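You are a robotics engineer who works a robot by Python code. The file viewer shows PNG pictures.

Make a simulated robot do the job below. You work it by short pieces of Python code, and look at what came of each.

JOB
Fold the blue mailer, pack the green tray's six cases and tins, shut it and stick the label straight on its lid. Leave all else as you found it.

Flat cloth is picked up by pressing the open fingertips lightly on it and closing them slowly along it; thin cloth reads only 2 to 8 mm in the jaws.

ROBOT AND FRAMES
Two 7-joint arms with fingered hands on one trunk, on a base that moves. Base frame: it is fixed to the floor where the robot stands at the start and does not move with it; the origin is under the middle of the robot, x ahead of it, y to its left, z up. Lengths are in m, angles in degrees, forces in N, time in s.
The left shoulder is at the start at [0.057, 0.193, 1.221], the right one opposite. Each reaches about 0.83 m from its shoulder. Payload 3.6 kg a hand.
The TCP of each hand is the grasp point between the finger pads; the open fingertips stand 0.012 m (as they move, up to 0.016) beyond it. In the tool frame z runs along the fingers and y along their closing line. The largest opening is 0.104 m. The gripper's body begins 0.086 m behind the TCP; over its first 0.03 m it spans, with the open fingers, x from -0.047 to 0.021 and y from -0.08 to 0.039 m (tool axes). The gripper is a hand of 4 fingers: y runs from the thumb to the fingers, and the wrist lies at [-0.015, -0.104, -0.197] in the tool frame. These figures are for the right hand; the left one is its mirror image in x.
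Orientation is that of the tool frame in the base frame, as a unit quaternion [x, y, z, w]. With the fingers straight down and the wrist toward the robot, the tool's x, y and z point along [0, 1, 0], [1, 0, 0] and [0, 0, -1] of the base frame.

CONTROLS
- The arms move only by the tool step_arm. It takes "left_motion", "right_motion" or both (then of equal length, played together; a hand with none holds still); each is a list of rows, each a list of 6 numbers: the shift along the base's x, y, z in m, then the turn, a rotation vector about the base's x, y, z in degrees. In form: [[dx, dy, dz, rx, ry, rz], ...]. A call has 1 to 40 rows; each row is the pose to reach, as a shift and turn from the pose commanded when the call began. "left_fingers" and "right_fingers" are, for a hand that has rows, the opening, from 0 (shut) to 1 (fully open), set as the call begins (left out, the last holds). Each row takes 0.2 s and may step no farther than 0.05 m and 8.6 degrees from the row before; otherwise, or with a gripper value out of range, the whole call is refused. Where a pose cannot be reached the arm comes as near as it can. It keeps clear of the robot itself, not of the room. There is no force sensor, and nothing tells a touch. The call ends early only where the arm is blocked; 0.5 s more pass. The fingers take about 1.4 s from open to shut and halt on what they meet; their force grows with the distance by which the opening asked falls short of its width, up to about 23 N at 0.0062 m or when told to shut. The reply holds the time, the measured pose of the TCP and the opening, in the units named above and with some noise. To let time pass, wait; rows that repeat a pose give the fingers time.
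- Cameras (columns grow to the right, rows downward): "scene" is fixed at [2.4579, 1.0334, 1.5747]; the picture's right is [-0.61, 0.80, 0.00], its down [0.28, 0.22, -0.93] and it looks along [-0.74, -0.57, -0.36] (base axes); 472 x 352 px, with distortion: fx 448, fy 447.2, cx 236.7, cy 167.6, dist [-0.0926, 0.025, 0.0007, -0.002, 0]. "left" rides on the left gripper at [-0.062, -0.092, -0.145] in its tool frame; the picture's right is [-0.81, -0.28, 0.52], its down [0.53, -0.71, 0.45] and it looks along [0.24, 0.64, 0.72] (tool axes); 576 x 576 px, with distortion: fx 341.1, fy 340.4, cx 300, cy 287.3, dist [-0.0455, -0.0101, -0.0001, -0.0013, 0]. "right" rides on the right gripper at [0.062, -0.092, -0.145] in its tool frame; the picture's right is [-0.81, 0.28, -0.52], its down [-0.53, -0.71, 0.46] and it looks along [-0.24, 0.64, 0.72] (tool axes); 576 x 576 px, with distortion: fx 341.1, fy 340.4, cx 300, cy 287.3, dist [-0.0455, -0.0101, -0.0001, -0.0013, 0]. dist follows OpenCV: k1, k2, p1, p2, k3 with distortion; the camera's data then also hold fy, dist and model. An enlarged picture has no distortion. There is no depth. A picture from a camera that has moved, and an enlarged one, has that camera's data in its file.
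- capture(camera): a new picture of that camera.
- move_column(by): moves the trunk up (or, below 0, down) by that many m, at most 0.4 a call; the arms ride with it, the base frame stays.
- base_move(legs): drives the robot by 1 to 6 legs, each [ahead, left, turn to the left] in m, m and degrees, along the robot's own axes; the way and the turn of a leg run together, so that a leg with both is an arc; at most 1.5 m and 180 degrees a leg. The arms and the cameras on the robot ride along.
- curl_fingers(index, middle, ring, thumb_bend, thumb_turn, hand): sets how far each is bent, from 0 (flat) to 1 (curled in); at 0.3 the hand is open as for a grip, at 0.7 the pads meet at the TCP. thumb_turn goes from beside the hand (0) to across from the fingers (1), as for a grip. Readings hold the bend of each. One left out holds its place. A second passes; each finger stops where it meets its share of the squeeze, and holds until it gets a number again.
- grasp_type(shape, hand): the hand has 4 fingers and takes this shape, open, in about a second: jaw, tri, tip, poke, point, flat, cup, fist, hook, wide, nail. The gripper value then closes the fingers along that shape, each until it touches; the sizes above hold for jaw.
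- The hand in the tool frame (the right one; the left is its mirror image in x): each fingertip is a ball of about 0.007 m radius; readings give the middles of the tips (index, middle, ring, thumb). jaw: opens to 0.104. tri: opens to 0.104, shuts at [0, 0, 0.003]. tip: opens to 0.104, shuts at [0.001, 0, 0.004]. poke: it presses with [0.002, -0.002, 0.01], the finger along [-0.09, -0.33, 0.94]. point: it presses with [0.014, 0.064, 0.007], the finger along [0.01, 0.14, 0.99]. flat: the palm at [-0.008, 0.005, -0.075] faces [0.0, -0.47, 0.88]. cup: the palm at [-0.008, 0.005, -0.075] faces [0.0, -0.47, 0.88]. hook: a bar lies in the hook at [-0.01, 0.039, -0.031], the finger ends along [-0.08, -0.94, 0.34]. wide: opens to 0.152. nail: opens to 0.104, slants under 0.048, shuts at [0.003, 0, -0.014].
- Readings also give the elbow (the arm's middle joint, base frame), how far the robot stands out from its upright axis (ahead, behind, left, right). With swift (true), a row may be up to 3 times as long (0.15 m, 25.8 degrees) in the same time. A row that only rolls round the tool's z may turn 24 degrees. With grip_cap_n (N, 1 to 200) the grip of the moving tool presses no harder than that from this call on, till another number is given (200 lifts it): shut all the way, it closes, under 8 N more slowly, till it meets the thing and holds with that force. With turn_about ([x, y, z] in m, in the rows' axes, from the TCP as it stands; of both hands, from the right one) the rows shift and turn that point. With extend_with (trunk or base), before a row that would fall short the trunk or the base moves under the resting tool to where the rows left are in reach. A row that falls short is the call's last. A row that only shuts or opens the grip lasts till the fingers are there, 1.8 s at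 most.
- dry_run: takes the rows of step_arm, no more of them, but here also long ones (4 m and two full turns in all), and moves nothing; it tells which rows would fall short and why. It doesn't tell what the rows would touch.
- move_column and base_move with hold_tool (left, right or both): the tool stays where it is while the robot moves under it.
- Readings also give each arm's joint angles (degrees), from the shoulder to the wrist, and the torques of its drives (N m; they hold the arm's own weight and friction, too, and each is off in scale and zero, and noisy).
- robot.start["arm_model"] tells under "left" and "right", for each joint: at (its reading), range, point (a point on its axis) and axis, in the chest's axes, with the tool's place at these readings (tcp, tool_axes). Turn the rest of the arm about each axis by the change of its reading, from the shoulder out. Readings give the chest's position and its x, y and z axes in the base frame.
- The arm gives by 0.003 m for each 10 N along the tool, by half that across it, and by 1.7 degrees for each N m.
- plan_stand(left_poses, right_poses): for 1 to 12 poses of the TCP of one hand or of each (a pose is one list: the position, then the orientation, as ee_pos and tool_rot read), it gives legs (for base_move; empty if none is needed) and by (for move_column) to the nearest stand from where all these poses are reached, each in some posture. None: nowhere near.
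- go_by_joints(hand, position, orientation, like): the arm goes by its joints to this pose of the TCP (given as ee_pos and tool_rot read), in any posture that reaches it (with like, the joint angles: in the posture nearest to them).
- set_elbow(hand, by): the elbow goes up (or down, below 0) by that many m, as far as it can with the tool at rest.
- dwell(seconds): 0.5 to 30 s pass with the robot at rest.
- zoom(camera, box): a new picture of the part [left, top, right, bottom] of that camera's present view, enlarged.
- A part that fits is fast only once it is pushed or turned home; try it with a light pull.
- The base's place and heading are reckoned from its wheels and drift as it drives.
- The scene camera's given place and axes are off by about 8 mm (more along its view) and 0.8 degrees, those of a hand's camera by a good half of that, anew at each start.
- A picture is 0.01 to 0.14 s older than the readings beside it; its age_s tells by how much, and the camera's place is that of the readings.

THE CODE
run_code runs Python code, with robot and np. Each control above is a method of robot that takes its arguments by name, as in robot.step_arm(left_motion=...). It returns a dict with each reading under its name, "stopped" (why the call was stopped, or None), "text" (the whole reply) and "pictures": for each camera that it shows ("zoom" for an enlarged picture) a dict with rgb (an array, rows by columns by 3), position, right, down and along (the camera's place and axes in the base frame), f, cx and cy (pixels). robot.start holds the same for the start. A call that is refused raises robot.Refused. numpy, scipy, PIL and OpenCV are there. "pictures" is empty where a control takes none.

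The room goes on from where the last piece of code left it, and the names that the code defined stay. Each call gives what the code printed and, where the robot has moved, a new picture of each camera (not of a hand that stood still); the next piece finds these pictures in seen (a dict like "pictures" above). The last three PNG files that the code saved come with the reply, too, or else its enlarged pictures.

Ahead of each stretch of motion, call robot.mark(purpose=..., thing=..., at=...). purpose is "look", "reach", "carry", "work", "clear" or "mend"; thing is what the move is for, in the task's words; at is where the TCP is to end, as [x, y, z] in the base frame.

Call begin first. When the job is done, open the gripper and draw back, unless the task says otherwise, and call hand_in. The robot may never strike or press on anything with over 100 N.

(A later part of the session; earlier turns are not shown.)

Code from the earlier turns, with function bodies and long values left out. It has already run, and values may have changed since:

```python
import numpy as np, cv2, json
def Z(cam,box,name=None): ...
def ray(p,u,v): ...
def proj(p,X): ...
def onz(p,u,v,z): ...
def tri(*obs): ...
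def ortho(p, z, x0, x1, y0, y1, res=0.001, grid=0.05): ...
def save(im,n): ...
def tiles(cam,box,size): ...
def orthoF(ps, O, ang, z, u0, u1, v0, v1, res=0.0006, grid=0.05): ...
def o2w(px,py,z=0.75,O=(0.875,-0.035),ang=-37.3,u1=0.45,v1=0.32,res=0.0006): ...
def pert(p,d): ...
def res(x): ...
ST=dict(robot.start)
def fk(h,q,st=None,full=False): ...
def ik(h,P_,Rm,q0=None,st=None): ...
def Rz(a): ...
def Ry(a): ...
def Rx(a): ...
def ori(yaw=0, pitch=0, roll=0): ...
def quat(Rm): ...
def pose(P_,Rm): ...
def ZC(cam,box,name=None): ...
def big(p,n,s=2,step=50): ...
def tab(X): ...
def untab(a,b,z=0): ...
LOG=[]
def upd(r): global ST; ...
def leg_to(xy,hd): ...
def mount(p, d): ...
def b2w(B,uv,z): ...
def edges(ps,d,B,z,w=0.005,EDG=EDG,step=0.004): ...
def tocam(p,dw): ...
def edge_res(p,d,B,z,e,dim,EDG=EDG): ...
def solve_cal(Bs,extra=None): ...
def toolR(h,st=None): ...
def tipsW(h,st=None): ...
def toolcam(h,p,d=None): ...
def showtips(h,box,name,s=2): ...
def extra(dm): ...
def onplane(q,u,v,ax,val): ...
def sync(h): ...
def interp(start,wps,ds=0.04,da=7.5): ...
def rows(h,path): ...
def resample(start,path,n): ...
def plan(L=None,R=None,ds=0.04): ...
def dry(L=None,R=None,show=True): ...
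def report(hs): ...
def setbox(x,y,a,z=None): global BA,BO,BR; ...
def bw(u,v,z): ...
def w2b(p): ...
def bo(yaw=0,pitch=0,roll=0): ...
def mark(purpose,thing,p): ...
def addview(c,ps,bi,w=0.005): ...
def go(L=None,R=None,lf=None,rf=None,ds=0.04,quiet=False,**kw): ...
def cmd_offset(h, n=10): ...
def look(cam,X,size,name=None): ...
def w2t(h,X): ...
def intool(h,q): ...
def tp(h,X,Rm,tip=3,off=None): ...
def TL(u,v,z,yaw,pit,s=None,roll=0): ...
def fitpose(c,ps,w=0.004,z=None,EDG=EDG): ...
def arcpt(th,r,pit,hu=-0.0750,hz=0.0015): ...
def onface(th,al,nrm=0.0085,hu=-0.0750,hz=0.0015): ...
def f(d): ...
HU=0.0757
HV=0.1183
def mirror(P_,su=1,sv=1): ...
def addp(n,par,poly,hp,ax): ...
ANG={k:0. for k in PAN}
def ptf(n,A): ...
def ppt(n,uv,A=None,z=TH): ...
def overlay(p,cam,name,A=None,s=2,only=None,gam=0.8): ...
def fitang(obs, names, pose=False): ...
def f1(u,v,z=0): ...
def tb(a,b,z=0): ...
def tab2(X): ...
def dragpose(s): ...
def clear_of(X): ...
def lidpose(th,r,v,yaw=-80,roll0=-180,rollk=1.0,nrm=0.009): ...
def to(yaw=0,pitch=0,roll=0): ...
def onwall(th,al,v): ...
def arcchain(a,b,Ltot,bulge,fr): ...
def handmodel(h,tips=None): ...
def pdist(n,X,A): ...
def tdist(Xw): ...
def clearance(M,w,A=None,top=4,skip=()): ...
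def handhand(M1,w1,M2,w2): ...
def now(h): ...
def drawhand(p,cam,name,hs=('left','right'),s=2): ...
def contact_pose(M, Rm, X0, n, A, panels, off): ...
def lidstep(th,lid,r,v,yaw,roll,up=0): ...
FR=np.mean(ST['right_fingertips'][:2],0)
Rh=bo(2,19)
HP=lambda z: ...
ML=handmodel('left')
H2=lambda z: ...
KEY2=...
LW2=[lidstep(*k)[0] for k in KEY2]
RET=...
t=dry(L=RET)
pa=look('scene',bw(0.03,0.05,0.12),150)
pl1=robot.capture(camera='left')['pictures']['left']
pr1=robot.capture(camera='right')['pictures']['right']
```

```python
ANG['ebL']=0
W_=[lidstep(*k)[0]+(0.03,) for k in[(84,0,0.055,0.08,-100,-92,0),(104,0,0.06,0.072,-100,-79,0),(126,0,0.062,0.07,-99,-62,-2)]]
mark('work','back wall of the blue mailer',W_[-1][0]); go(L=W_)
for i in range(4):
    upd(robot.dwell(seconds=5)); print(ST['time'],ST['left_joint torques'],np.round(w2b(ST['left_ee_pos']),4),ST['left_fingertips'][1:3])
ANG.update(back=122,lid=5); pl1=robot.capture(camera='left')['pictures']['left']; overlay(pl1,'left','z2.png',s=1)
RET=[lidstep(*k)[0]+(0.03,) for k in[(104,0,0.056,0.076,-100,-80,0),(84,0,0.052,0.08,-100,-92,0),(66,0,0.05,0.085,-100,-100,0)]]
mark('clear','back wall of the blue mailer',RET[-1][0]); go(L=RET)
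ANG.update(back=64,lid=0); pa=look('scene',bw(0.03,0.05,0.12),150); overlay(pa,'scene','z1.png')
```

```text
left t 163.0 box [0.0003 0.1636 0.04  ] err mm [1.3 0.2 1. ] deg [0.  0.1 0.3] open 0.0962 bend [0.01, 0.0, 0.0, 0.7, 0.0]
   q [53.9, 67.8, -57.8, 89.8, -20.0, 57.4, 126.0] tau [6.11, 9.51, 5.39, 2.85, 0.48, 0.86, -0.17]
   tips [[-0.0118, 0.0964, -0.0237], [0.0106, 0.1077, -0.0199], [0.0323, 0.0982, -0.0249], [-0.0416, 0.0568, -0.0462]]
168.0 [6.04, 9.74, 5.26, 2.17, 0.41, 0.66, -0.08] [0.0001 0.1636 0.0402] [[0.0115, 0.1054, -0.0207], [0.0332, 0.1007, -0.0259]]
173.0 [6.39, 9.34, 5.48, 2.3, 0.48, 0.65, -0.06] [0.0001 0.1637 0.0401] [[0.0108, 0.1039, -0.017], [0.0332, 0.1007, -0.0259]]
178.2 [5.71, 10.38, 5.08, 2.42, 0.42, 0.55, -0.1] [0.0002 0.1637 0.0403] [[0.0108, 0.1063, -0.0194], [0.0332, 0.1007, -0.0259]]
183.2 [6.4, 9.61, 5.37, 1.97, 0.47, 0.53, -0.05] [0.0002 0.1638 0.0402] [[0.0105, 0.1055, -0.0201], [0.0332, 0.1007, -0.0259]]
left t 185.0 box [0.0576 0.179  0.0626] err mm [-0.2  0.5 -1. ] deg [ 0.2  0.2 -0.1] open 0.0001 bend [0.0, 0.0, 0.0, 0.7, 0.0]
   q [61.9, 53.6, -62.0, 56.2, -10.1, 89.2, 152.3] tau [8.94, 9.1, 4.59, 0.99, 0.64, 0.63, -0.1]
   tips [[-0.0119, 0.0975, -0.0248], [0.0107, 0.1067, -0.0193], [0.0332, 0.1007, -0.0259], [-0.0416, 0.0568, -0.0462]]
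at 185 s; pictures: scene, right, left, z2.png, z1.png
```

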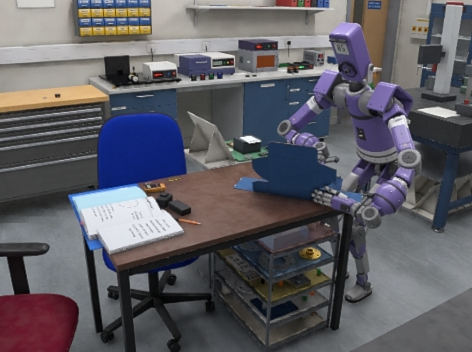

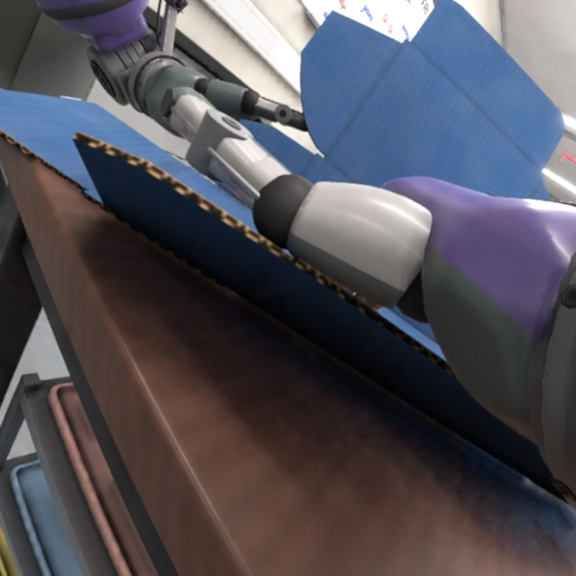

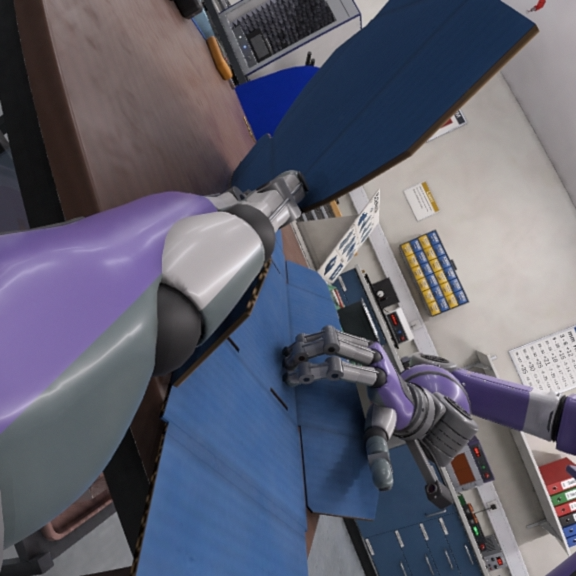

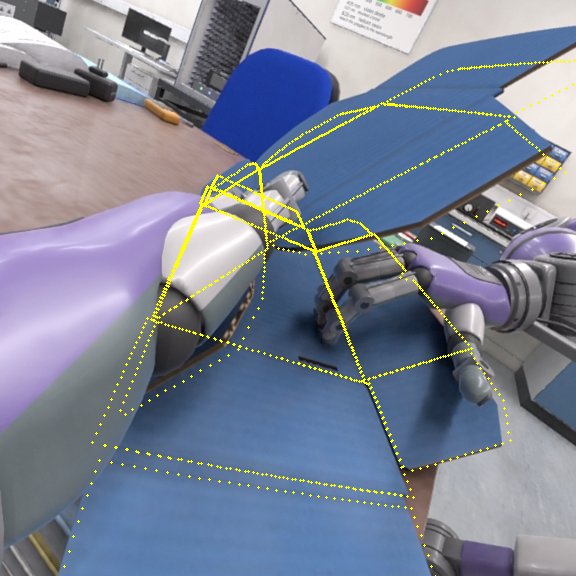

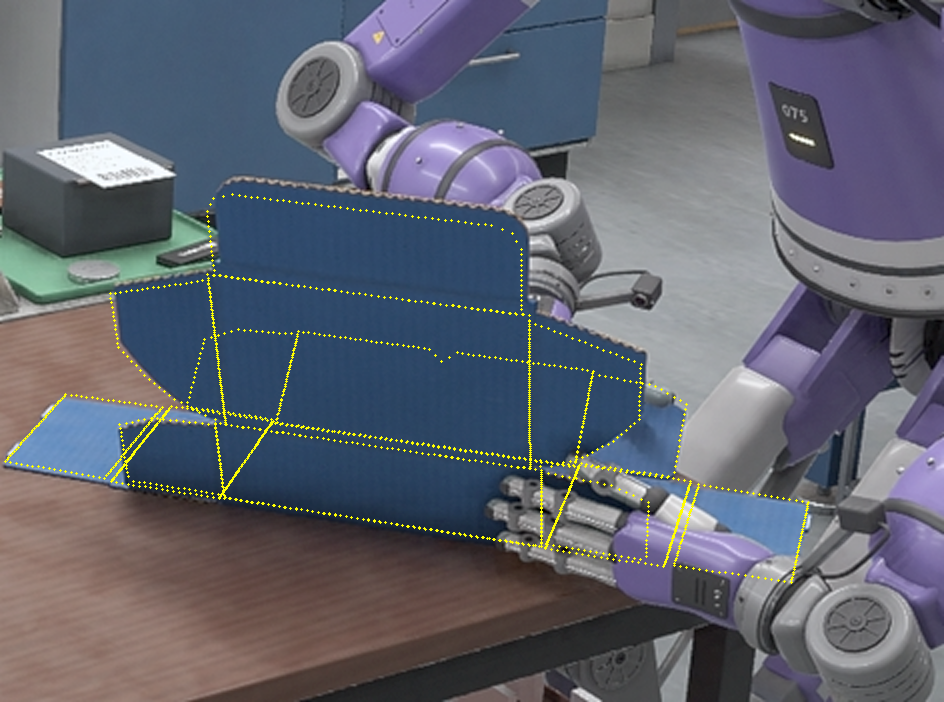

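```python
def pushpose(h,M,Rm,panel,uv,A,off,panels=None):
    R_,t=ptf(panel,A); X0=BO+BR@ppt(panel,uv,A,z=0)[0]; n=BR@R_[:,2]
    return contact_pose(M,Rm,X0,n,A,panels or [panel],off)[0]
def hori(yaw,roll,up=0): return BR@Rz(yaw)@Ry(-up)@ori(0,28,roll)
def check(h,M,seq,other=None,top=4):
    q=ST[h+'_joint angles']
    for w,A in seq:
        q,e,an=ik(h,w[0],w[1],q)
        print(np.round(q).astype(int),round(e,1),np.round(w2b(w[0]+w[1]@M[1][M[0].index('middleT')]),3),clearance(M,w,A,top),handhand(M,w,*other) if other else '')
ML=handmodel('left'); MR=handmodel('right'); FT=np.array(ST['left_fingertips'][1])
seq=[]
for b,e,al,rho,yaw,roll in[(63,0,0.046,0.012,-100,-100),(60,4,0.042,0.046,-100,-100),(60,25,0.042,0.048,-98,-98),(58,48,0.040,0.050,-96,-95),(56,72,0.038,0.050,-93,-92),(54,95,0.036,0.050,-90,-90),(52,115,0.036,0.050,-90,-90)]:
    A=dict(ANG,back=b,ebL=e,lid=0); seq.append((pushpose('left',ML,hori(yaw,roll),'ebL',(HU+al,0.1153+rho),A,FT,['ebL','back']),A))
check('left',ML,seq,(MR,now('right')))
dry(L=[w for w,_ in seq])
```

```text
[ 59  56 -62  53  -9  95 149] 0.0 [0.108 0.127 0.037] [(0.1, 'ebL', 'indexT'), (3.9, 'table', 'ring5'), (9.7, 'back', 'middleT'), (17.9, 'dfL', 'indexT')] (142, 'middleT', 'index6')
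[ 56  58 -62  51  -8  99 147] 0.0 [0.106 0.162 0.033] [(0.1, 'ebL', 'indexT'), (0.8, 'table', 'ring7'), (22.0, 'owL', 'ringT'), (37.9, 'stL', 'ringT')] (153, 'middleT', 'index6')
[ 51  65 -61  65  -5  90 143] 0.0 [0.087 0.163 0.043] [(0.1, 'ebL', 'indexT'), (11.3, 'table', 'ring6'), (13.4, 'owL', 'ringT'), (26.7, 'stL', 'ring7')] (137, 'middleT', 'index5')
[ 47  69 -60  75  -2  82 138] 0.0 [0.07  0.155 0.052] [(0.1, 'ebL', 'middleT'), (17.7, 'owL', 'ring7'), (19.7, 'iwL', 'palm'), (20.6, 'table', 'ring6')] (119, 'middleT', 'index5')
[ 45  72 -59  84   0  73 134] 0.0 [0.06  0.139 0.058] [(0.1, 'ebL', 'middleT'), (19.8, 'iwL', 'palm'), (24.2, 'owL', 'ring7'), (26.7, 'stL', 'ring3')] (103, 'middleT', 'index5')
[ 44  72 -59  89   2  66 131] 0.0 [0.056 0.119 0.06 ] [(0.1, 'ebL', 'middleT'), (22.0, 'iwL', 'palm'), (25.6, 'table', 'palm'), (26.0, 'stL', 'palm')] (92, 'middleT', 'index5')
[ 46  70 -59  89   0  64 133] 0.0 [0.059 0.102 0.06 ] [(0.1, 'ebL', 'middleT'), (16.9, 'iwL', 'ringw'), (18.0, 'back', 'ring6'), (21.7, 'stL', 'palm')] (90, 'middleT', 'index5')
every row is in reach
at 185 s; pictures: scene
```

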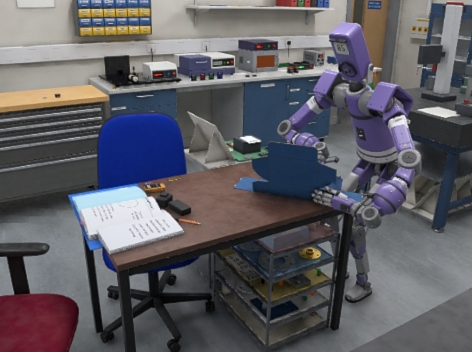

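```python
seq=[]
for b,e,al,rho,yaw,roll in[(63,0,0.053,0.012,-100,-100),(60,4,0.051,0.044,-100,-100),(60,25,0.046,0.048,-98,-98),(58,48,0.042,0.050,-96,-95),(56,72,0.038,0.050,-93,-92),(54,95,0.036,0.050,-90,-90),(52,117,0.036,0.050,-90,-90)]:
    A=dict(ANG,back=b,ebL=e,lid=0); seq.append((pushpose('left',ML,hori(yaw,roll),'ebL',(HU+al,0.1153+rho),A,FT,['ebL','back']),A))
mark('work','back left ear of the blue mailer',seq[-1][0][0]); go(L=[w+(0.022,) for w,_ in seq])
ANG.update(back=52,ebL=115); pa=look('scene',bw(0.03,0.05,0.08),130); overlay(pa,'scene','z1.png')
pl1=robot.capture(camera='left')['pictures']['left']; pr1=robot.capture(camera='right')['pictures']['right']; overlay(pl1,'left','z2.png',s=1); overlay(pr1,'right','z3.png',s=1)
```

```text
left t 188.2 box [-0.0066  0.1849  0.072 ] err mm [ 0.8 -0.5  1.6] deg [0.1 0.3 0. ] open 0.0001 bend [0.0, 0.0, 0.0, 0.7, 0.0]
   q [45.2, 69.7, -57.4, 88.9, -0.3, 63.6, 133.9] tau [5.1, 11.2, 5.24, 2.16, 0.6, 0.57, -0.07]
   tips [[-0.0112, 0.094, -0.0214], [0.0095, 0.1062, -0.0182], [0.0332, 0.1007, -0.0259], [-0.0416, 0.0568, -0.0462]]
at 188 s; pictures: scene, left, z1.png, z2.png, z3.png
```

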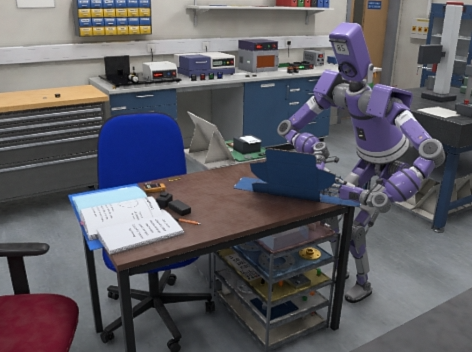

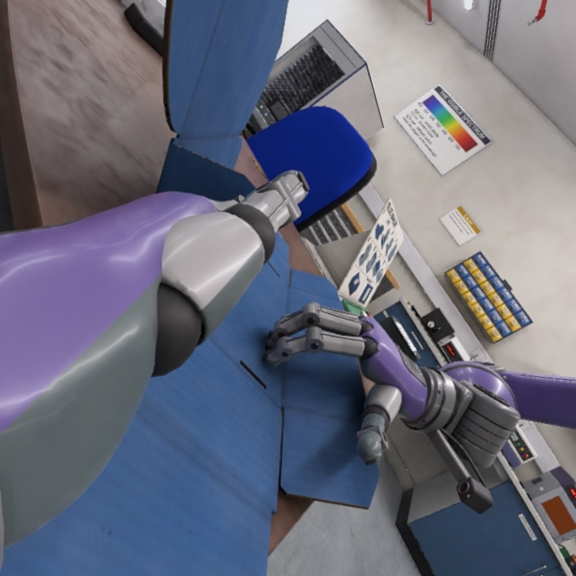

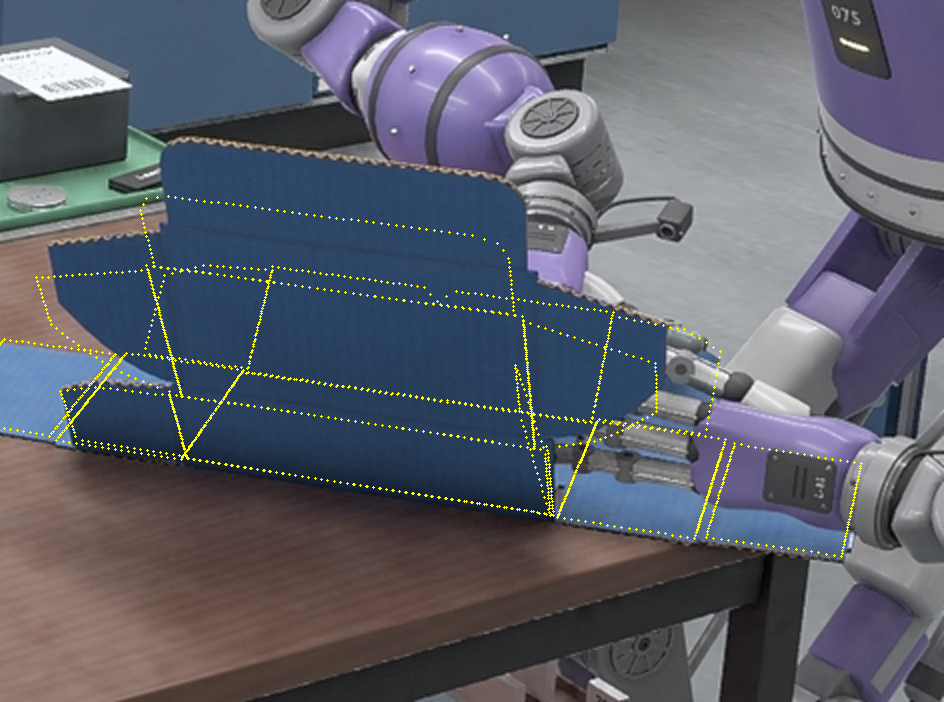

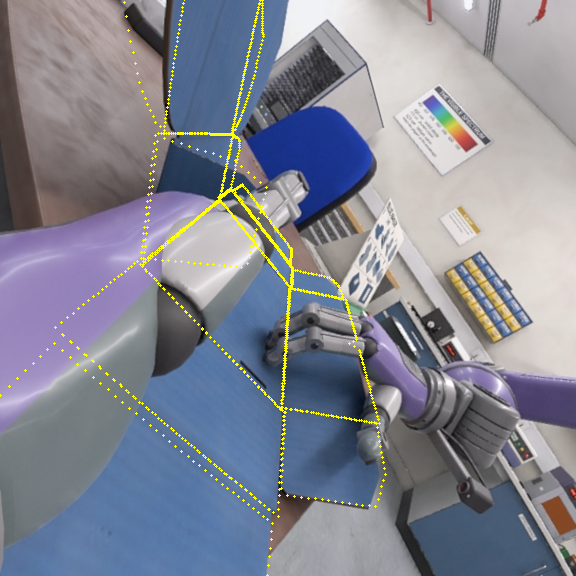

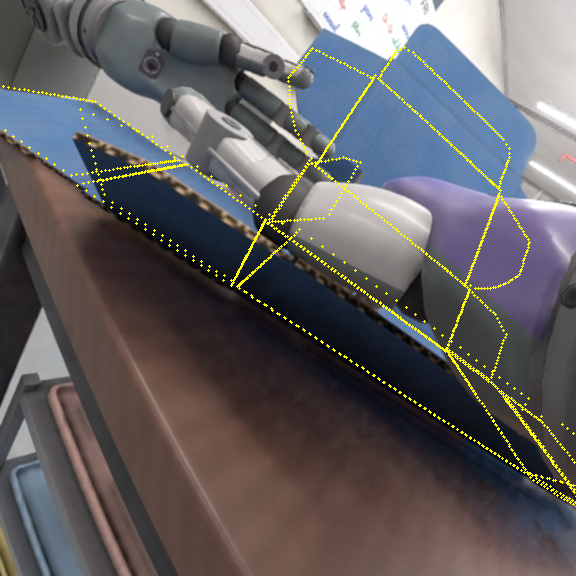

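```python
ANG.update(back=56,ebL=55,lid=0,front=41)
def tipat(X,Rm,off): return (np.array(X)-Rm@off,Rm)
H3=lambda z:(bw(-0.025,-0.03,z)-Rh@FR,Rh)
A0=dict(ANG)
pre=[(tipat(bw(0.055,0.17,0.062),hori(-90,-88),FT),A0),(tipat(bw(0.0,0.215,0.075),hori(-88,-65),FT),A0),(tipat(bw(-0.08,0.235,0.075),hori(-85,-35),FT),A0),(tipat(bw(-0.14,0.225,0.045),hori(-82,-10,-3),FT),A0),(tipat(bw(-0.148,0.19,0.022),hori(-80,0,-5),FT),A0)]
seq=[]
for e,al,rho,yaw,roll,up in[(0,0.072,0.042,-80,0,-5),(22,0.062,0.045,-80,0,-5),(45,0.05,0.05,-82,0,-5),(70,0.04,0.052,-85,0,-5),(93,0.034,0.052,-88,0,-5),(117,0.034,0.052,-90,0,-5)]:
    A=dict(ANG,efL=e,front=43); seq.append((pushpose('left',ML,hori(yaw,roll,up),'efL',(-HU-al,0.1153+rho),A,FT),A))
check('left',ML,pre+seq,(MR,H3(0.01)))
print(clearance(MR,H3(0.01),seq[-1][1],5))
dry(L=[w for w,_ in pre+seq],R=[H2(0.02),H3(0.02),H3(0.001)])
```

```text
[ 38  77 -58  88   5  72 124] 0.0 [0.055 0.17  0.062] [(7.1, 'ebL', 'middleT'), (24.2, 'iwL', 'palm'), (28.7, 'owL', 'ring7'), (29.4, 'stL', 'ring6')] (141, 'middleT', 'thumbT')
[ 31  92 -67 105  16  61  86] 0.0 [-0.     0.215  0.075] [(45.9, 'iwL', 'ringT'), (48.6, 'stL', 'ringT'), (48.9, 'table', 'ringT'), (50.8, 'owL', 'ringT')] (146, 'middleT', 'thumbT')
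[ 29  98 -84 123  38  47  26] 0.0 [-0.08   0.235  0.075] [(54.6, 'iwL', 'ringT'), (58.1, 'table', 'ringT'), (62.6, 'efL', 'middleT'), (65.5, 'stL', 'ringT')] (155, 'middleT', 'thumbT')
[ 23  90 -90 131  69  46 -37] 0.0 [-0.14   0.225  0.045] [(33.1, 'efL', 'middleT'), (55.0, 'iwL', 'ringT'), (57.6, 'table', 'ringT'), (61.2, 'stL', 'ringT')] (165, 'middleT', 'thumbT')
[ 23  82 -89 133  87  46 -64] 0.0 [-0.148  0.19   0.022] [(12.9, 'efL', 'ringT'), (33.0, 'table', 'ringT'), (47.3, 'owL', 'ringT'), (51.4, 'stL', 'ringT')] (143, 'ringT', 'thumbT')
[ 25  78 -87 136  97  44 -73] 0.0 [-0.15   0.157  0.027] [(0.1, 'efL', 'ring6'), (25.8, 'table', 'ringT'), (44.9, 'front', 'middleT'), (51.5, 'owL', 'ringT')] (115, 'ringT', 'thumbT')
[ 27  84 -86 137  95  41 -67] 0.0 [-0.123  0.165  0.041] [(0.1, 'efL', 'ring7'), (34.4, 'table', 'middleT'), (41.7, 'owL', 'ringT'), (43.0, 'front', 'middleT')] (106, 'middleT', 'thumbT')
[ 31  90 -82 138  94  35 -60] 0.0 [-0.094  0.16   0.055] [(0.1, 'efL', 'ringT'), (43.9, 'front', 'middleT'), (47.3, 'owL', 'middleT'), (47.8, 'table', 'middleT')] (86, 'middleT', 'thumbT')
[ 35  91 -78 137  96  27 -56] 0.0 [-0.074  0.141  0.062] [(0.1, 'efL', 'middleT'), (38.4, 'front', 'indexT'), (52.4, 'owL', 'middleT'), (55.4, 'table', 'middleT')] (62, 'middleT', 'thumbT')
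[ 39  89 -74 135  98  20 -55] 0.0 [-0.065  0.121  0.063] [(0.1, 'efL', 'middleT'), (32.5, 'front', 'indexT'), (53.0, 'owL', 'middleT'), (53.1, 'base', 'middleT')] (41, 'middleT', 'thumbT')
[ 42  86 -73 135 108  15 -64] 0.0 [-0.066  0.099  0.061] [(0.1, 'efL', 'middleT'), (27.4, 'front', 'indexT'), (51.4, 'base', 'middleT'), (53.7, 'iwL', 'thumb0')] (20, 'middleT', 'thumbT')
[(3.4, 'base', 'ringT'), (6.4, 'table', 'ringT'), (7.7, 'efL', 'thumbT'), (18.7, 'front', 'ringw'), (52.7, 'efR', 'ringw')]
every row is in reach
at 188 s; pictures: scene
```

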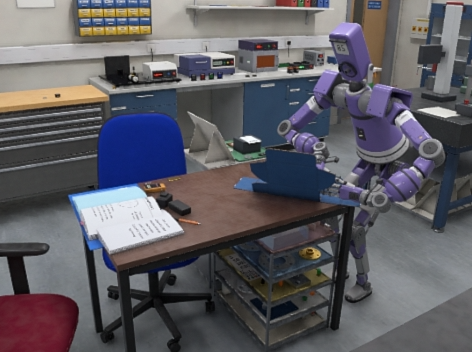

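```python
H3=lambda z:(bw(-0.025,-0.04,z)-Rh@FR,Rh)
mark('reach','front left ear of the blue mailer',pre[-1][0][0])
mid=(bw(-0.04,0.02,0.03)-bo(2,22)@FR,bo(2,22))
go(L=[w for w,_ in pre],R=[H2(0.02),mid+(0.03,),H3(0.018)+(0.03,),H3(0.001)+(0.006,)])
pa=look('scene',bw(0.0,0.05,0.06),130); overlay(pa,'scene','z1.png')
pl1=robot.capture(camera='left')['pictures']['left']; pr1=robot.capture(camera='right')['pictures']['right']; overlay(pl1,'left','z2.png'); overlay(pr1,'right','z3.png')
```

```text
left t 192.3 box [-0.1738  0.2771 -0.0352] err mm [ 0.5 -0.3  2.3] deg [-0.1  0.1  0.3] open 0.0001 bend [0.0, 0.0, 0.0, 0.7, 0.0]
   q [20.6, 81.9, -86.4, 133.3, 87.3, 45.8, -63.9] tau [-1.52, 9.71, 0.3, 4.35, -0.75, 0.45, 0.07]
   tips [[-0.0112, 0.094, -0.0214], [0.0102, 0.106, -0.0207], [0.0318, 0.1001, -0.0256], [-0.0416, 0.0568, -0.0462]]
right t 192.3 box [-0.0473 -0.0378  0.0023] err mm [2.1 0.3 5.4] deg [-0.1 -1.1  0.4] open 0.0942 bend [0.58, 0.57, 0.57, 0.77, 0.09]
   q [81.5, 43.3, -89.7, 117.9, 1.4, -41.1, 63.6] tau [8.23, 2.96, 3.0, 1.17, 0.12, -0.35, -0.04]
   tips [[0.0074, 0.0252, 0.0011], [-0.0118, 0.026, 0.0007], [-0.028, 0.0245, 0.0005], [0.0952, 0.012, -0.0633]]
at 192 s; pictures: scene, right, left, z1.png, z2.png, z3.png
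```

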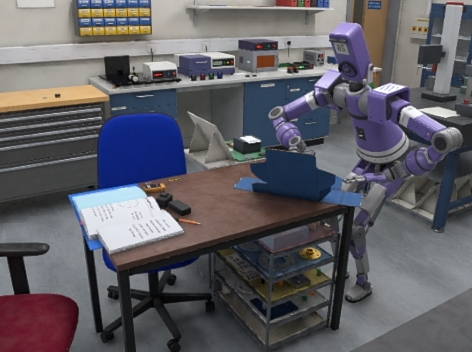

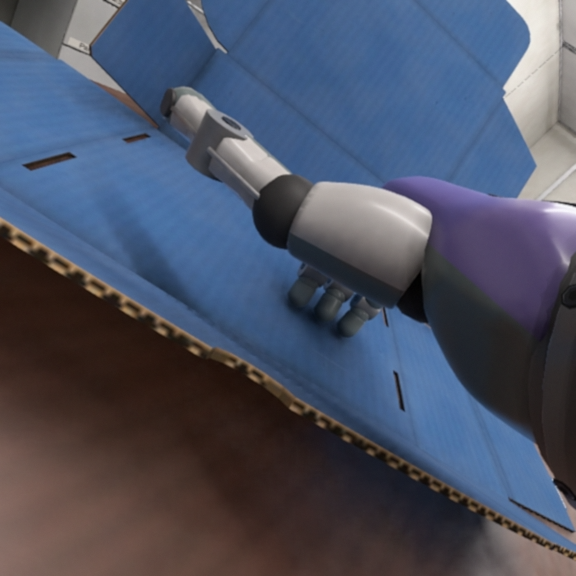

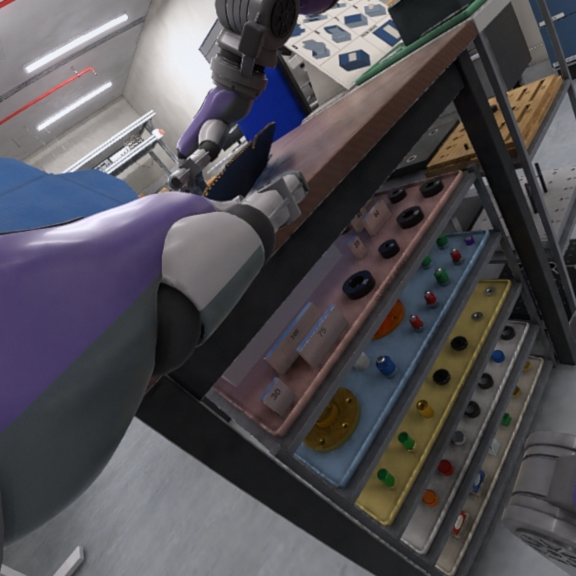

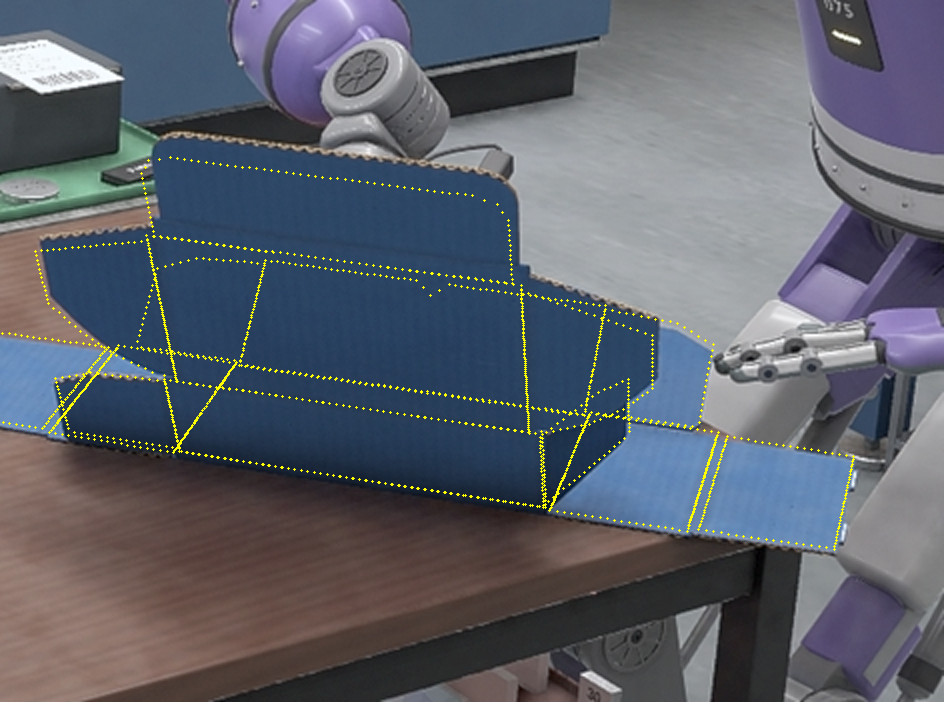

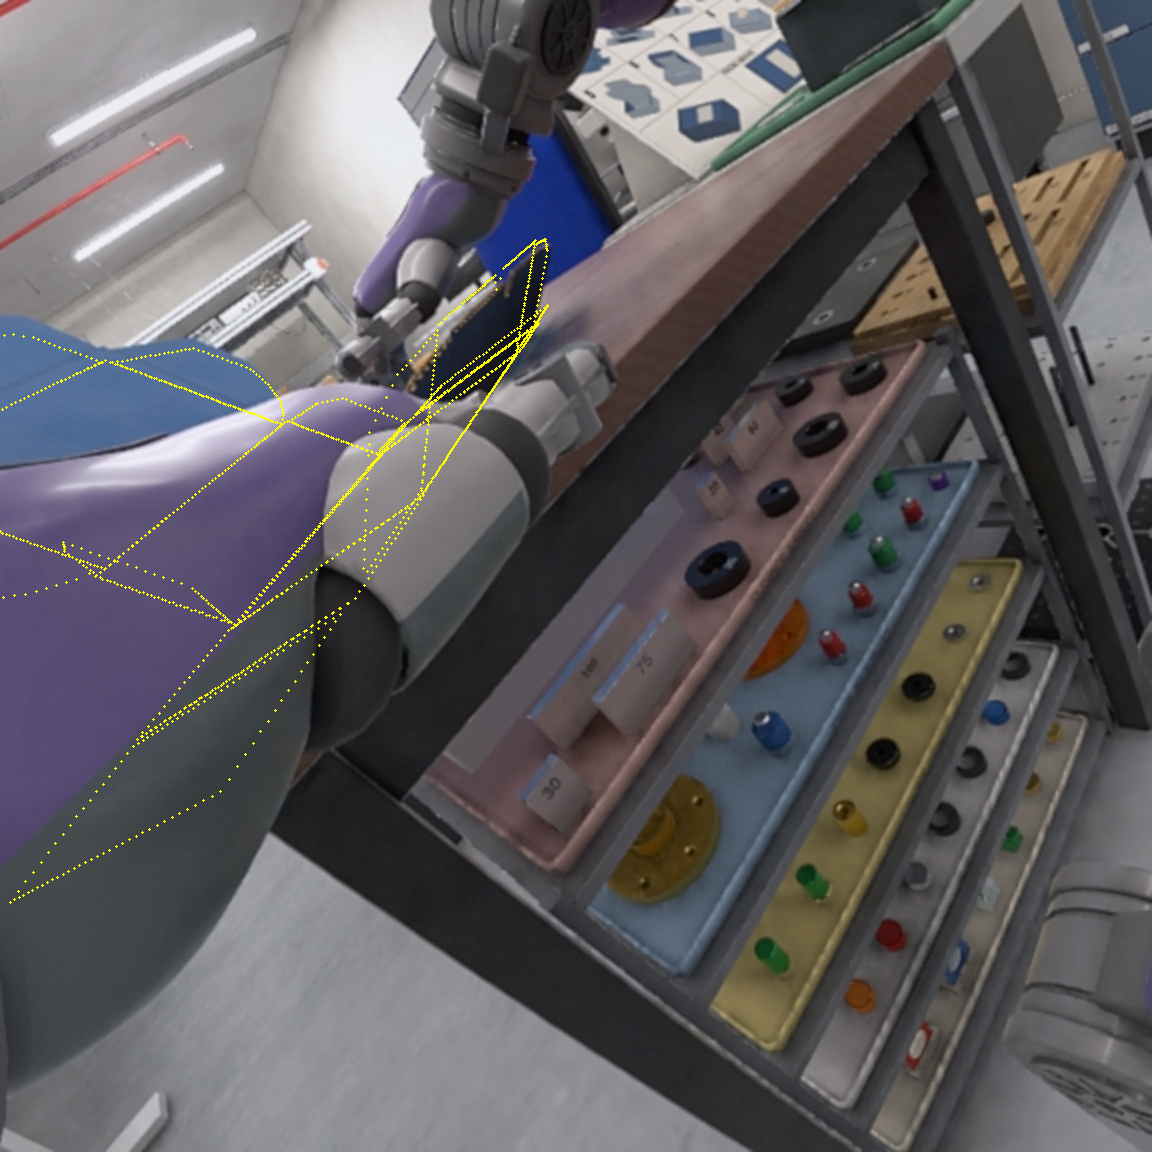

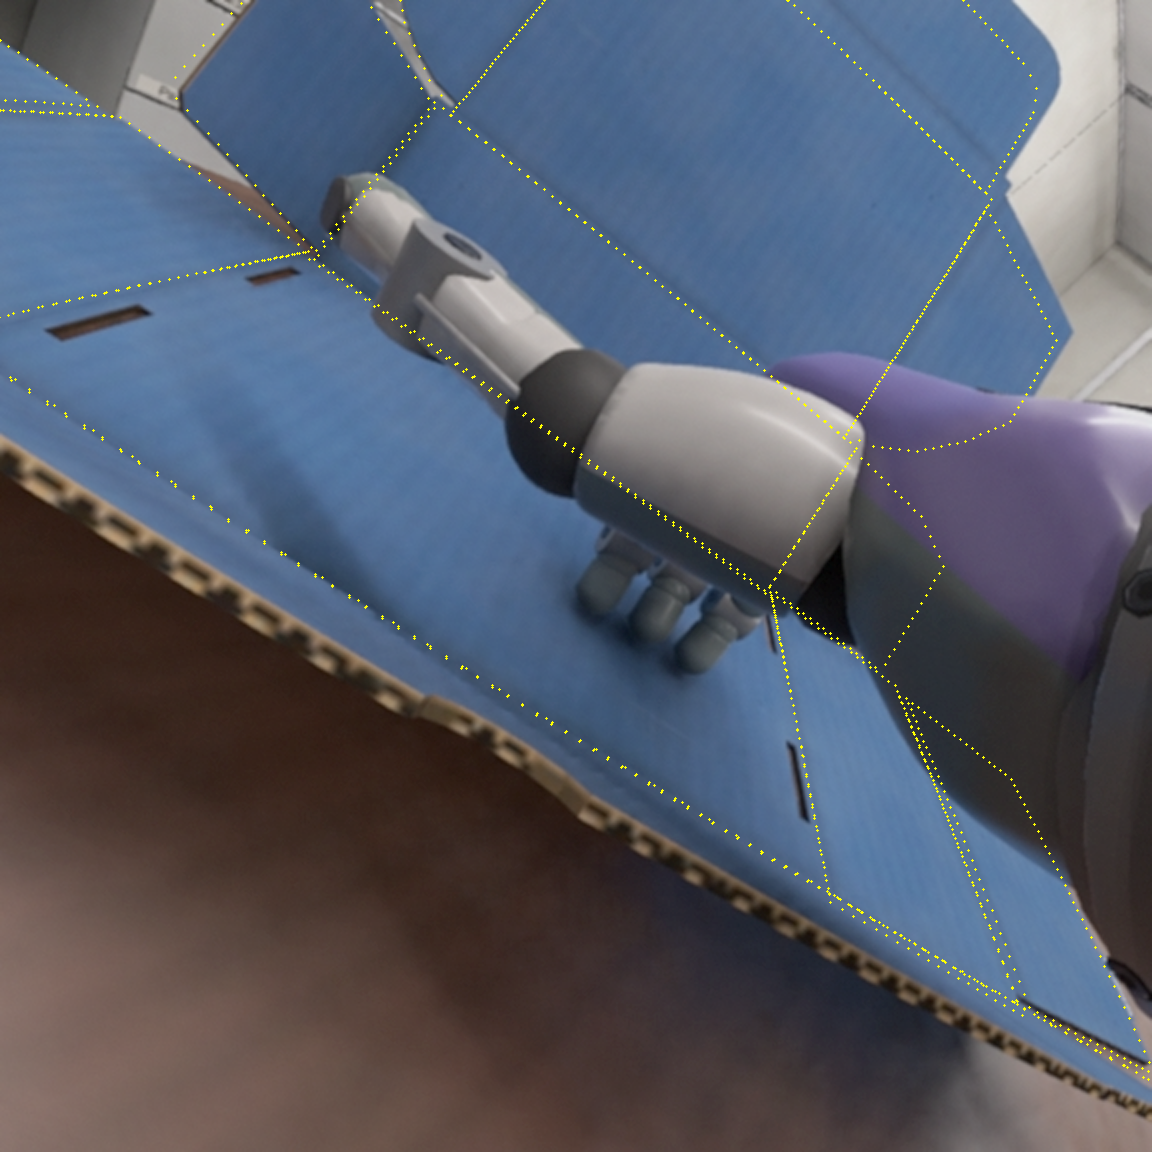

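```python
ANG['efL']=0
fitang([(pr1,'right','ebL',(0.083,0.1878),(91,47)),(pr1,'right','lid',(0.3065,-0.1075),(503,94)),(pr1,'right','dfR',(0.275,-0.1794),(536,166)),(pr1,'right','lid',(0.157,0.1075),(228,53)),(pr1,'right','base',(-0.0406,0.112),(49.5,161)),(pr1,'right','base',(0.0406,0.112),(136,138)),(pr1,'right','base',(-0.0406,-0.112),(399,391)),(pa,'scene','dfR',(0.275,-0.1794),(20,119)),(pa,'scene','efL',(-0.140,0.1878),(356,173))],['back','lid','ebL','front'],True)
seq=[]
for e,al,rho,yaw,roll,up in[(0,0.072,0.042,-80,0,-5),(22,0.062,0.045,-80,0,-5),(45,0.05,0.05,-82,0,-5),(70,0.04,0.052,-85,0,-5),(93,0.034,0.052,-88,0,-5),(112,0.034,0.052,-90,0,-5),(126,0.034,0.052,-90,0,-5)]:
    A=dict(ANG,efL=e,front=43); seq.append((pushpose('left',ML,hori(yaw,roll,up),'efL',(-HU-al,0.1153+rho),A,FT),A))
MR=handmodel('right'); check('left',ML,seq[-2:],(MR,now('right'))); print(clearance(MR,now('right'),seq[-1][1],4))
t=dry(L=[w for w,_ in seq])
if t.startswith('every'):
    mark('work','front left ear of the blue mailer',seq[-1][0][0]); go(L=[w+(0.025,) for w,_ in seq])
    ANG.update(efL=120); pa=look('scene',bw(0.0,0.05,0.06),130); overlay(pa,'scene','z1.png')
    pl1=robot.capture(camera='left')['pictures']['left']; pr1=robot.capture(camera='right')['pictures']['right']; overlay(pr1,'right','z3.png',s=1)
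```

```text
{'back': np.float64(59.9), 'lid': np.float64(-1.6), 'ebL': np.float64(61.1), 'front': np.float64(36.9)} [ 0.4 -1.5  0.4] res [-0.2  0.4  0.8  0.1 -0.4  1.  -2.5  0.5  0.  -1.   0.5 -0.5 -0.1 -0.  -1.1 -0.2 -1.7 -0. ]
[ 39  86 -71 135 107  16 -64] 0.0 [-0.065  0.104  0.062] [(0.1, 'efL', 'middleT'), (28.6, 'front', 'indexT'), (52.3, 'base', 'middleT'), (54.1, 'owL', 'middleT')] (31, 'middleT', 'thumbT')
[ 42  84 -73 135 117  16 -74] 0.0 [-0.068  0.092  0.059] [(0.1, 'efL', 'middleT'), (24.3, 'front', 'indexT'), (49.1, 'base', 'middleT'), (51.8, 'iwL', 'thumb0')] (20, 'middleT', 'thumbT')
[(-0.1, 'base', 'indexT'), (2.9, 'table', 'indexT'), (5.4, 'efL', 'thumbT'), (13.6, 'front', 'ringw')]
every row is in reach
left t 194.9 box [-0.0796  0.1816 -0.0009] err mm [-0.5 -0.7 -0.6] deg [-0.   0.1  0.1] open 0.0001 bend [0.0, 0.0, 0.01, 0.7, 0.0]
   q [38.6, 83.3, -69.1, 135.0, 118.7, 15.4, -75.8] tau [2.74, 8.76, 3.47, 4.29, -0.21, 0.23, 0.09]
   tips [[-0.0112, 0.094, -0.0214], [0.0121, 0.1062, -0.0193], [0.0328, 0.0973, -0.0241], [-0.0416, 0.0568, -0.0462]]
at 195 s; pictures: scene, left, z1.png, z3.png
```

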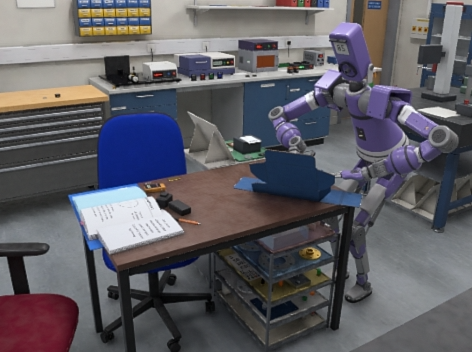

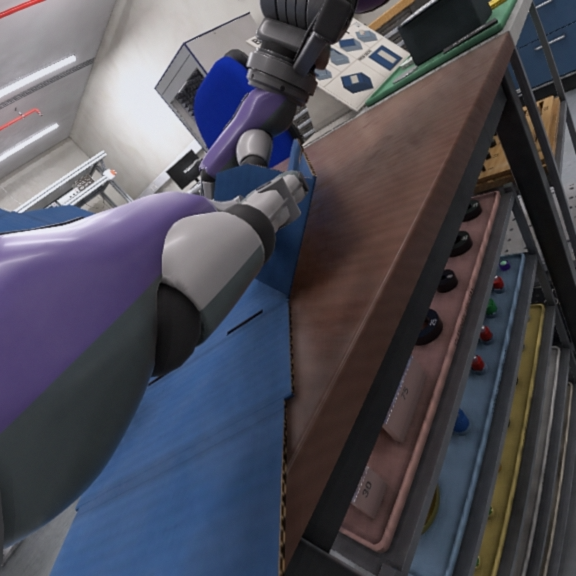

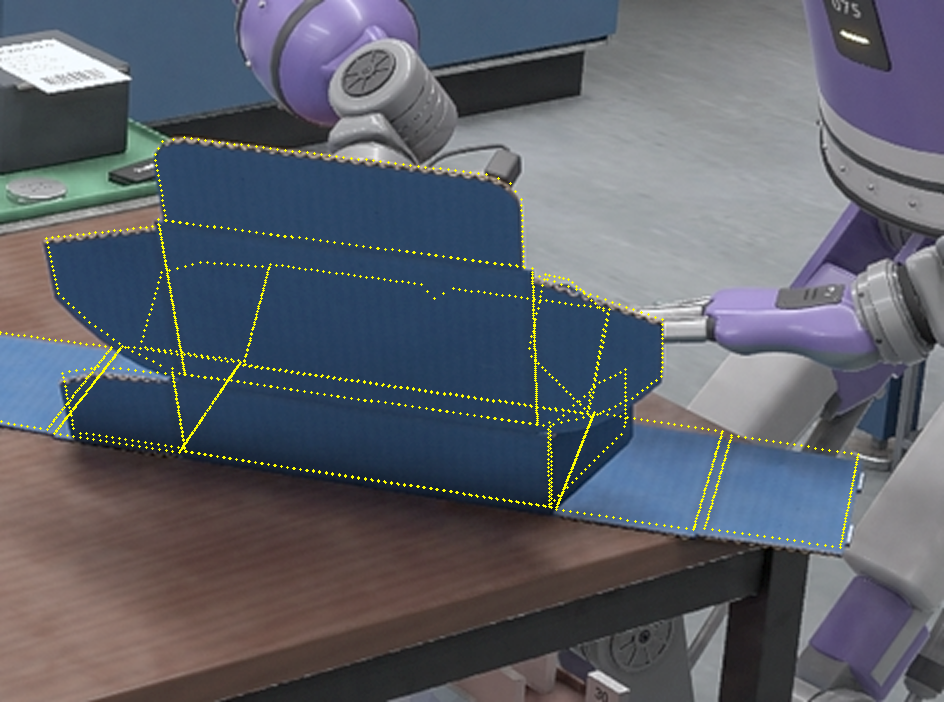

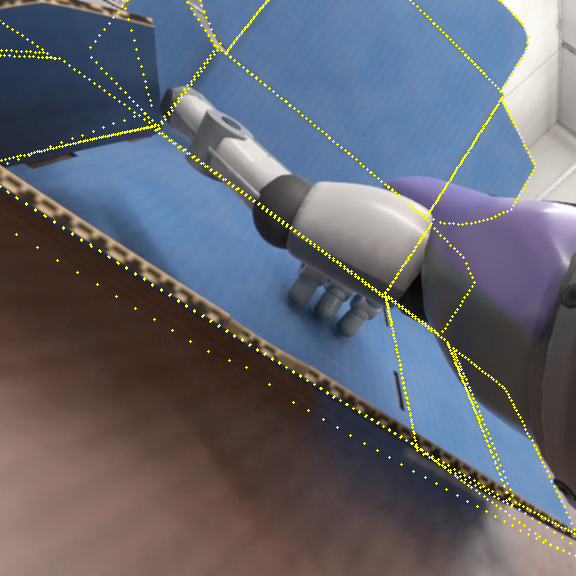

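```python
ANG.update(efL=62,ebL=61,front=41,back=59)
A0=dict(ANG)
pre=[(tipat(bw(-0.06,0.17,0.06),hori(-90,0,-5),FT),A0),(tipat(bw(-0.02,0.26,0.05),hori(-90,0,-3),FT),A0),(tipat(bw(0.025,0.312,0.025),hori(-90,0,0),FT),A0),(tipat(bw(0.04,0.312,-0.014),hori(-90,0,2),FT),A0),(tipat(bw(0.04,0.285,-0.02),hori(-90,0,3),FT),A0)]
def wingseq(h,M,off,s,keys):
    sd='L' if s>0 else 'R'; out=[]
    for w_,dc,r_,u,yaw,up in keys:
        A=dict(ANG); A.update({'ow'+sd:w_,'st'+sd:dc,'iw'+sd:dc})
        if w_>50: A.update({'ef'+sd:max(62,w_),'eb'+sd:max(62,w_)})
        pn=('iw' if r_>0.088 else 'ow')+sd
        out.append((pushpose(h,M,hori(-s*yaw,0,up),pn,(u,s*(HV+r_)),A,off,['iw'+sd,'ow'+sd]),A))
    return out
seq=wingseq('left',ML,FT,1,[(0,0,0.150,0.04,90,3),(10,3,0.142,0.036,90,3),(23,7,0.122,0.025,90,2),(38,7,0.098,0.012,90,0),(54,4,0.074,0.003,90,-3),(74,3,0.062,0,90,-5),(96,3,0.058,0,90,-5)])
check('left',ML,pre+seq,(MR,now('right')))
t=dry(L=[w for w,_ in pre+seq])
```

```text
[ 29  96 -71 132  70  26 -30] 0.0 [-0.06  0.17  0.06] [(14.3, 'efL', 'middleT'), (50.0, 'owL', 'middleT'), (53.0, 'table', 'middleT'), (54.0, 'iwL', 'thumb2')] (97, 'middleT', 'thumbT')
[ 21 100 -72 115  48  46  -7] 0.0 [-0.02  0.26  0.05] [(40.0, 'iwL', 'middleT'), (43.0, 'table', 'middleT'), (64.0, 'stL', 'middleT'), (68.8, 'owL', 'middleT')] (192, 'middleT', 'thumbT')
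[ 21  94 -71  95  39  59   6] 0.0 [0.025 0.312 0.025] [(27.3, 'iwL', 'middleT'), (38.0, 'table', 'indexT'), (100.5, 'stL', 'middleT'), (106.6, 'owL', 'middleT')] (256, 'middleT', 'thumbT')
[ 24  84 -71  82  33  62  11] 0.0 [ 0.04   0.312 -0.014] [(22.8, 'iwL', 'middleT'), (38.0, 'table', 'indexT'), (99.1, 'stL', 'middleT'), (105.4, 'owL', 'middleT')] (269, 'middleT', 'thumbT')
[ 26  81 -70  83  32  58  12] 0.0 [ 0.04   0.285 -0.02 ] [(10.9, 'iwL', 'middle7'), (17.6, 'table', 'indexT'), (73.7, 'stL', 'middleT'), (79.8, 'owL', 'middleT')] (247, 'middleT', 'thumbT')
[ 27  81 -69  86  32  55  12] 0.0 [ 0.04   0.268 -0.017] [(0.2, 'iwL', 'ring7'), (5.1, 'table', 'indexT'), (56.9, 'stL', 'middleT'), (63.0, 'owL', 'middleT')] (232, 'middleT', 'thumbT')
[ 26  88 -69  95  36  53   9] 0.0 [0.036 0.261 0.019] [(0.0, 'iwL', 'ring7'), (12.4, 'table', 'indexT'), (47.9, 'stL', 'middleT'), (54.2, 'owL', 'middleT')] (214, 'middleT', 'thumbT')
[ 28  94 -68 107  40  46   6] 0.0 [0.025 0.231 0.05 ] [(0.1, 'iwL', 'middleT'), (27.4, 'stL', 'middleT'), (33.8, 'owL', 'middleT'), (42.0, 'table', 'thumb6')] (179, 'middleT', 'thumbT')
[ 29  95 -67 115  44  37   2] 0.0 [0.012 0.2   0.059] [(0.1, 'iwL', 'middleT'), (5.0, 'stL', 'middleT'), (10.9, 'owL', 'middleT'), (45.9, 'ebL', 'middleT')] (145, 'middleT', 'thumbT')
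[ 32  94 -65 121  49  26  -1] 0.0 [0.003 0.169 0.056] [(0.1, 'owL', 'middleT'), (3.9, 'stL', 'middleT'), (5.6, 'iwL', 'middle7'), (21.0, 'ebL', 'ringT')] (113, 'middleT', 'thumbT')
[ 34  93 -63 124  54  18  -5] 0.0 [0.    0.144 0.059] [(0.1, 'owL', 'middleT'), (9.9, 'ebL', 'ringT'), (11.6, 'stL', 'middle7'), (14.8, 'iwL', 'ring7')] (88, 'indexT', 'thumbT')
[ 36  90 -61 125  58  13  -8] 0.0 [0.    0.121 0.06 ] [(0.1, 'owL', 'middleT'), (13.4, 'ebL', 'ringT'), (17.8, 'efL', 'indexT'), (18.3, 'stL', 'middleT')] (68, 'indexT', 'thumbT')
every row is in reach
at 195 s; pictures: scene
```

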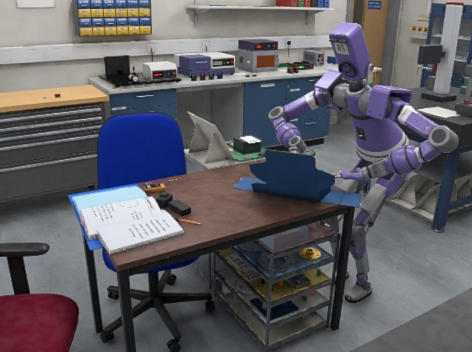

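```python
import inspect
ps=robot.capture(camera='scene')['pictures']['scene']
pl=robot.capture(camera='left')['pictures']['left']
pr=robot.capture(camera='right')['pictures']['right']
overlay(pl,'left','l.png');overlay(pr,'right','r.png')
look('scene',bw(0,0,0),130,'s.png')
```

```text
at 195 s; pictures: l.png, r.png, s.png
```

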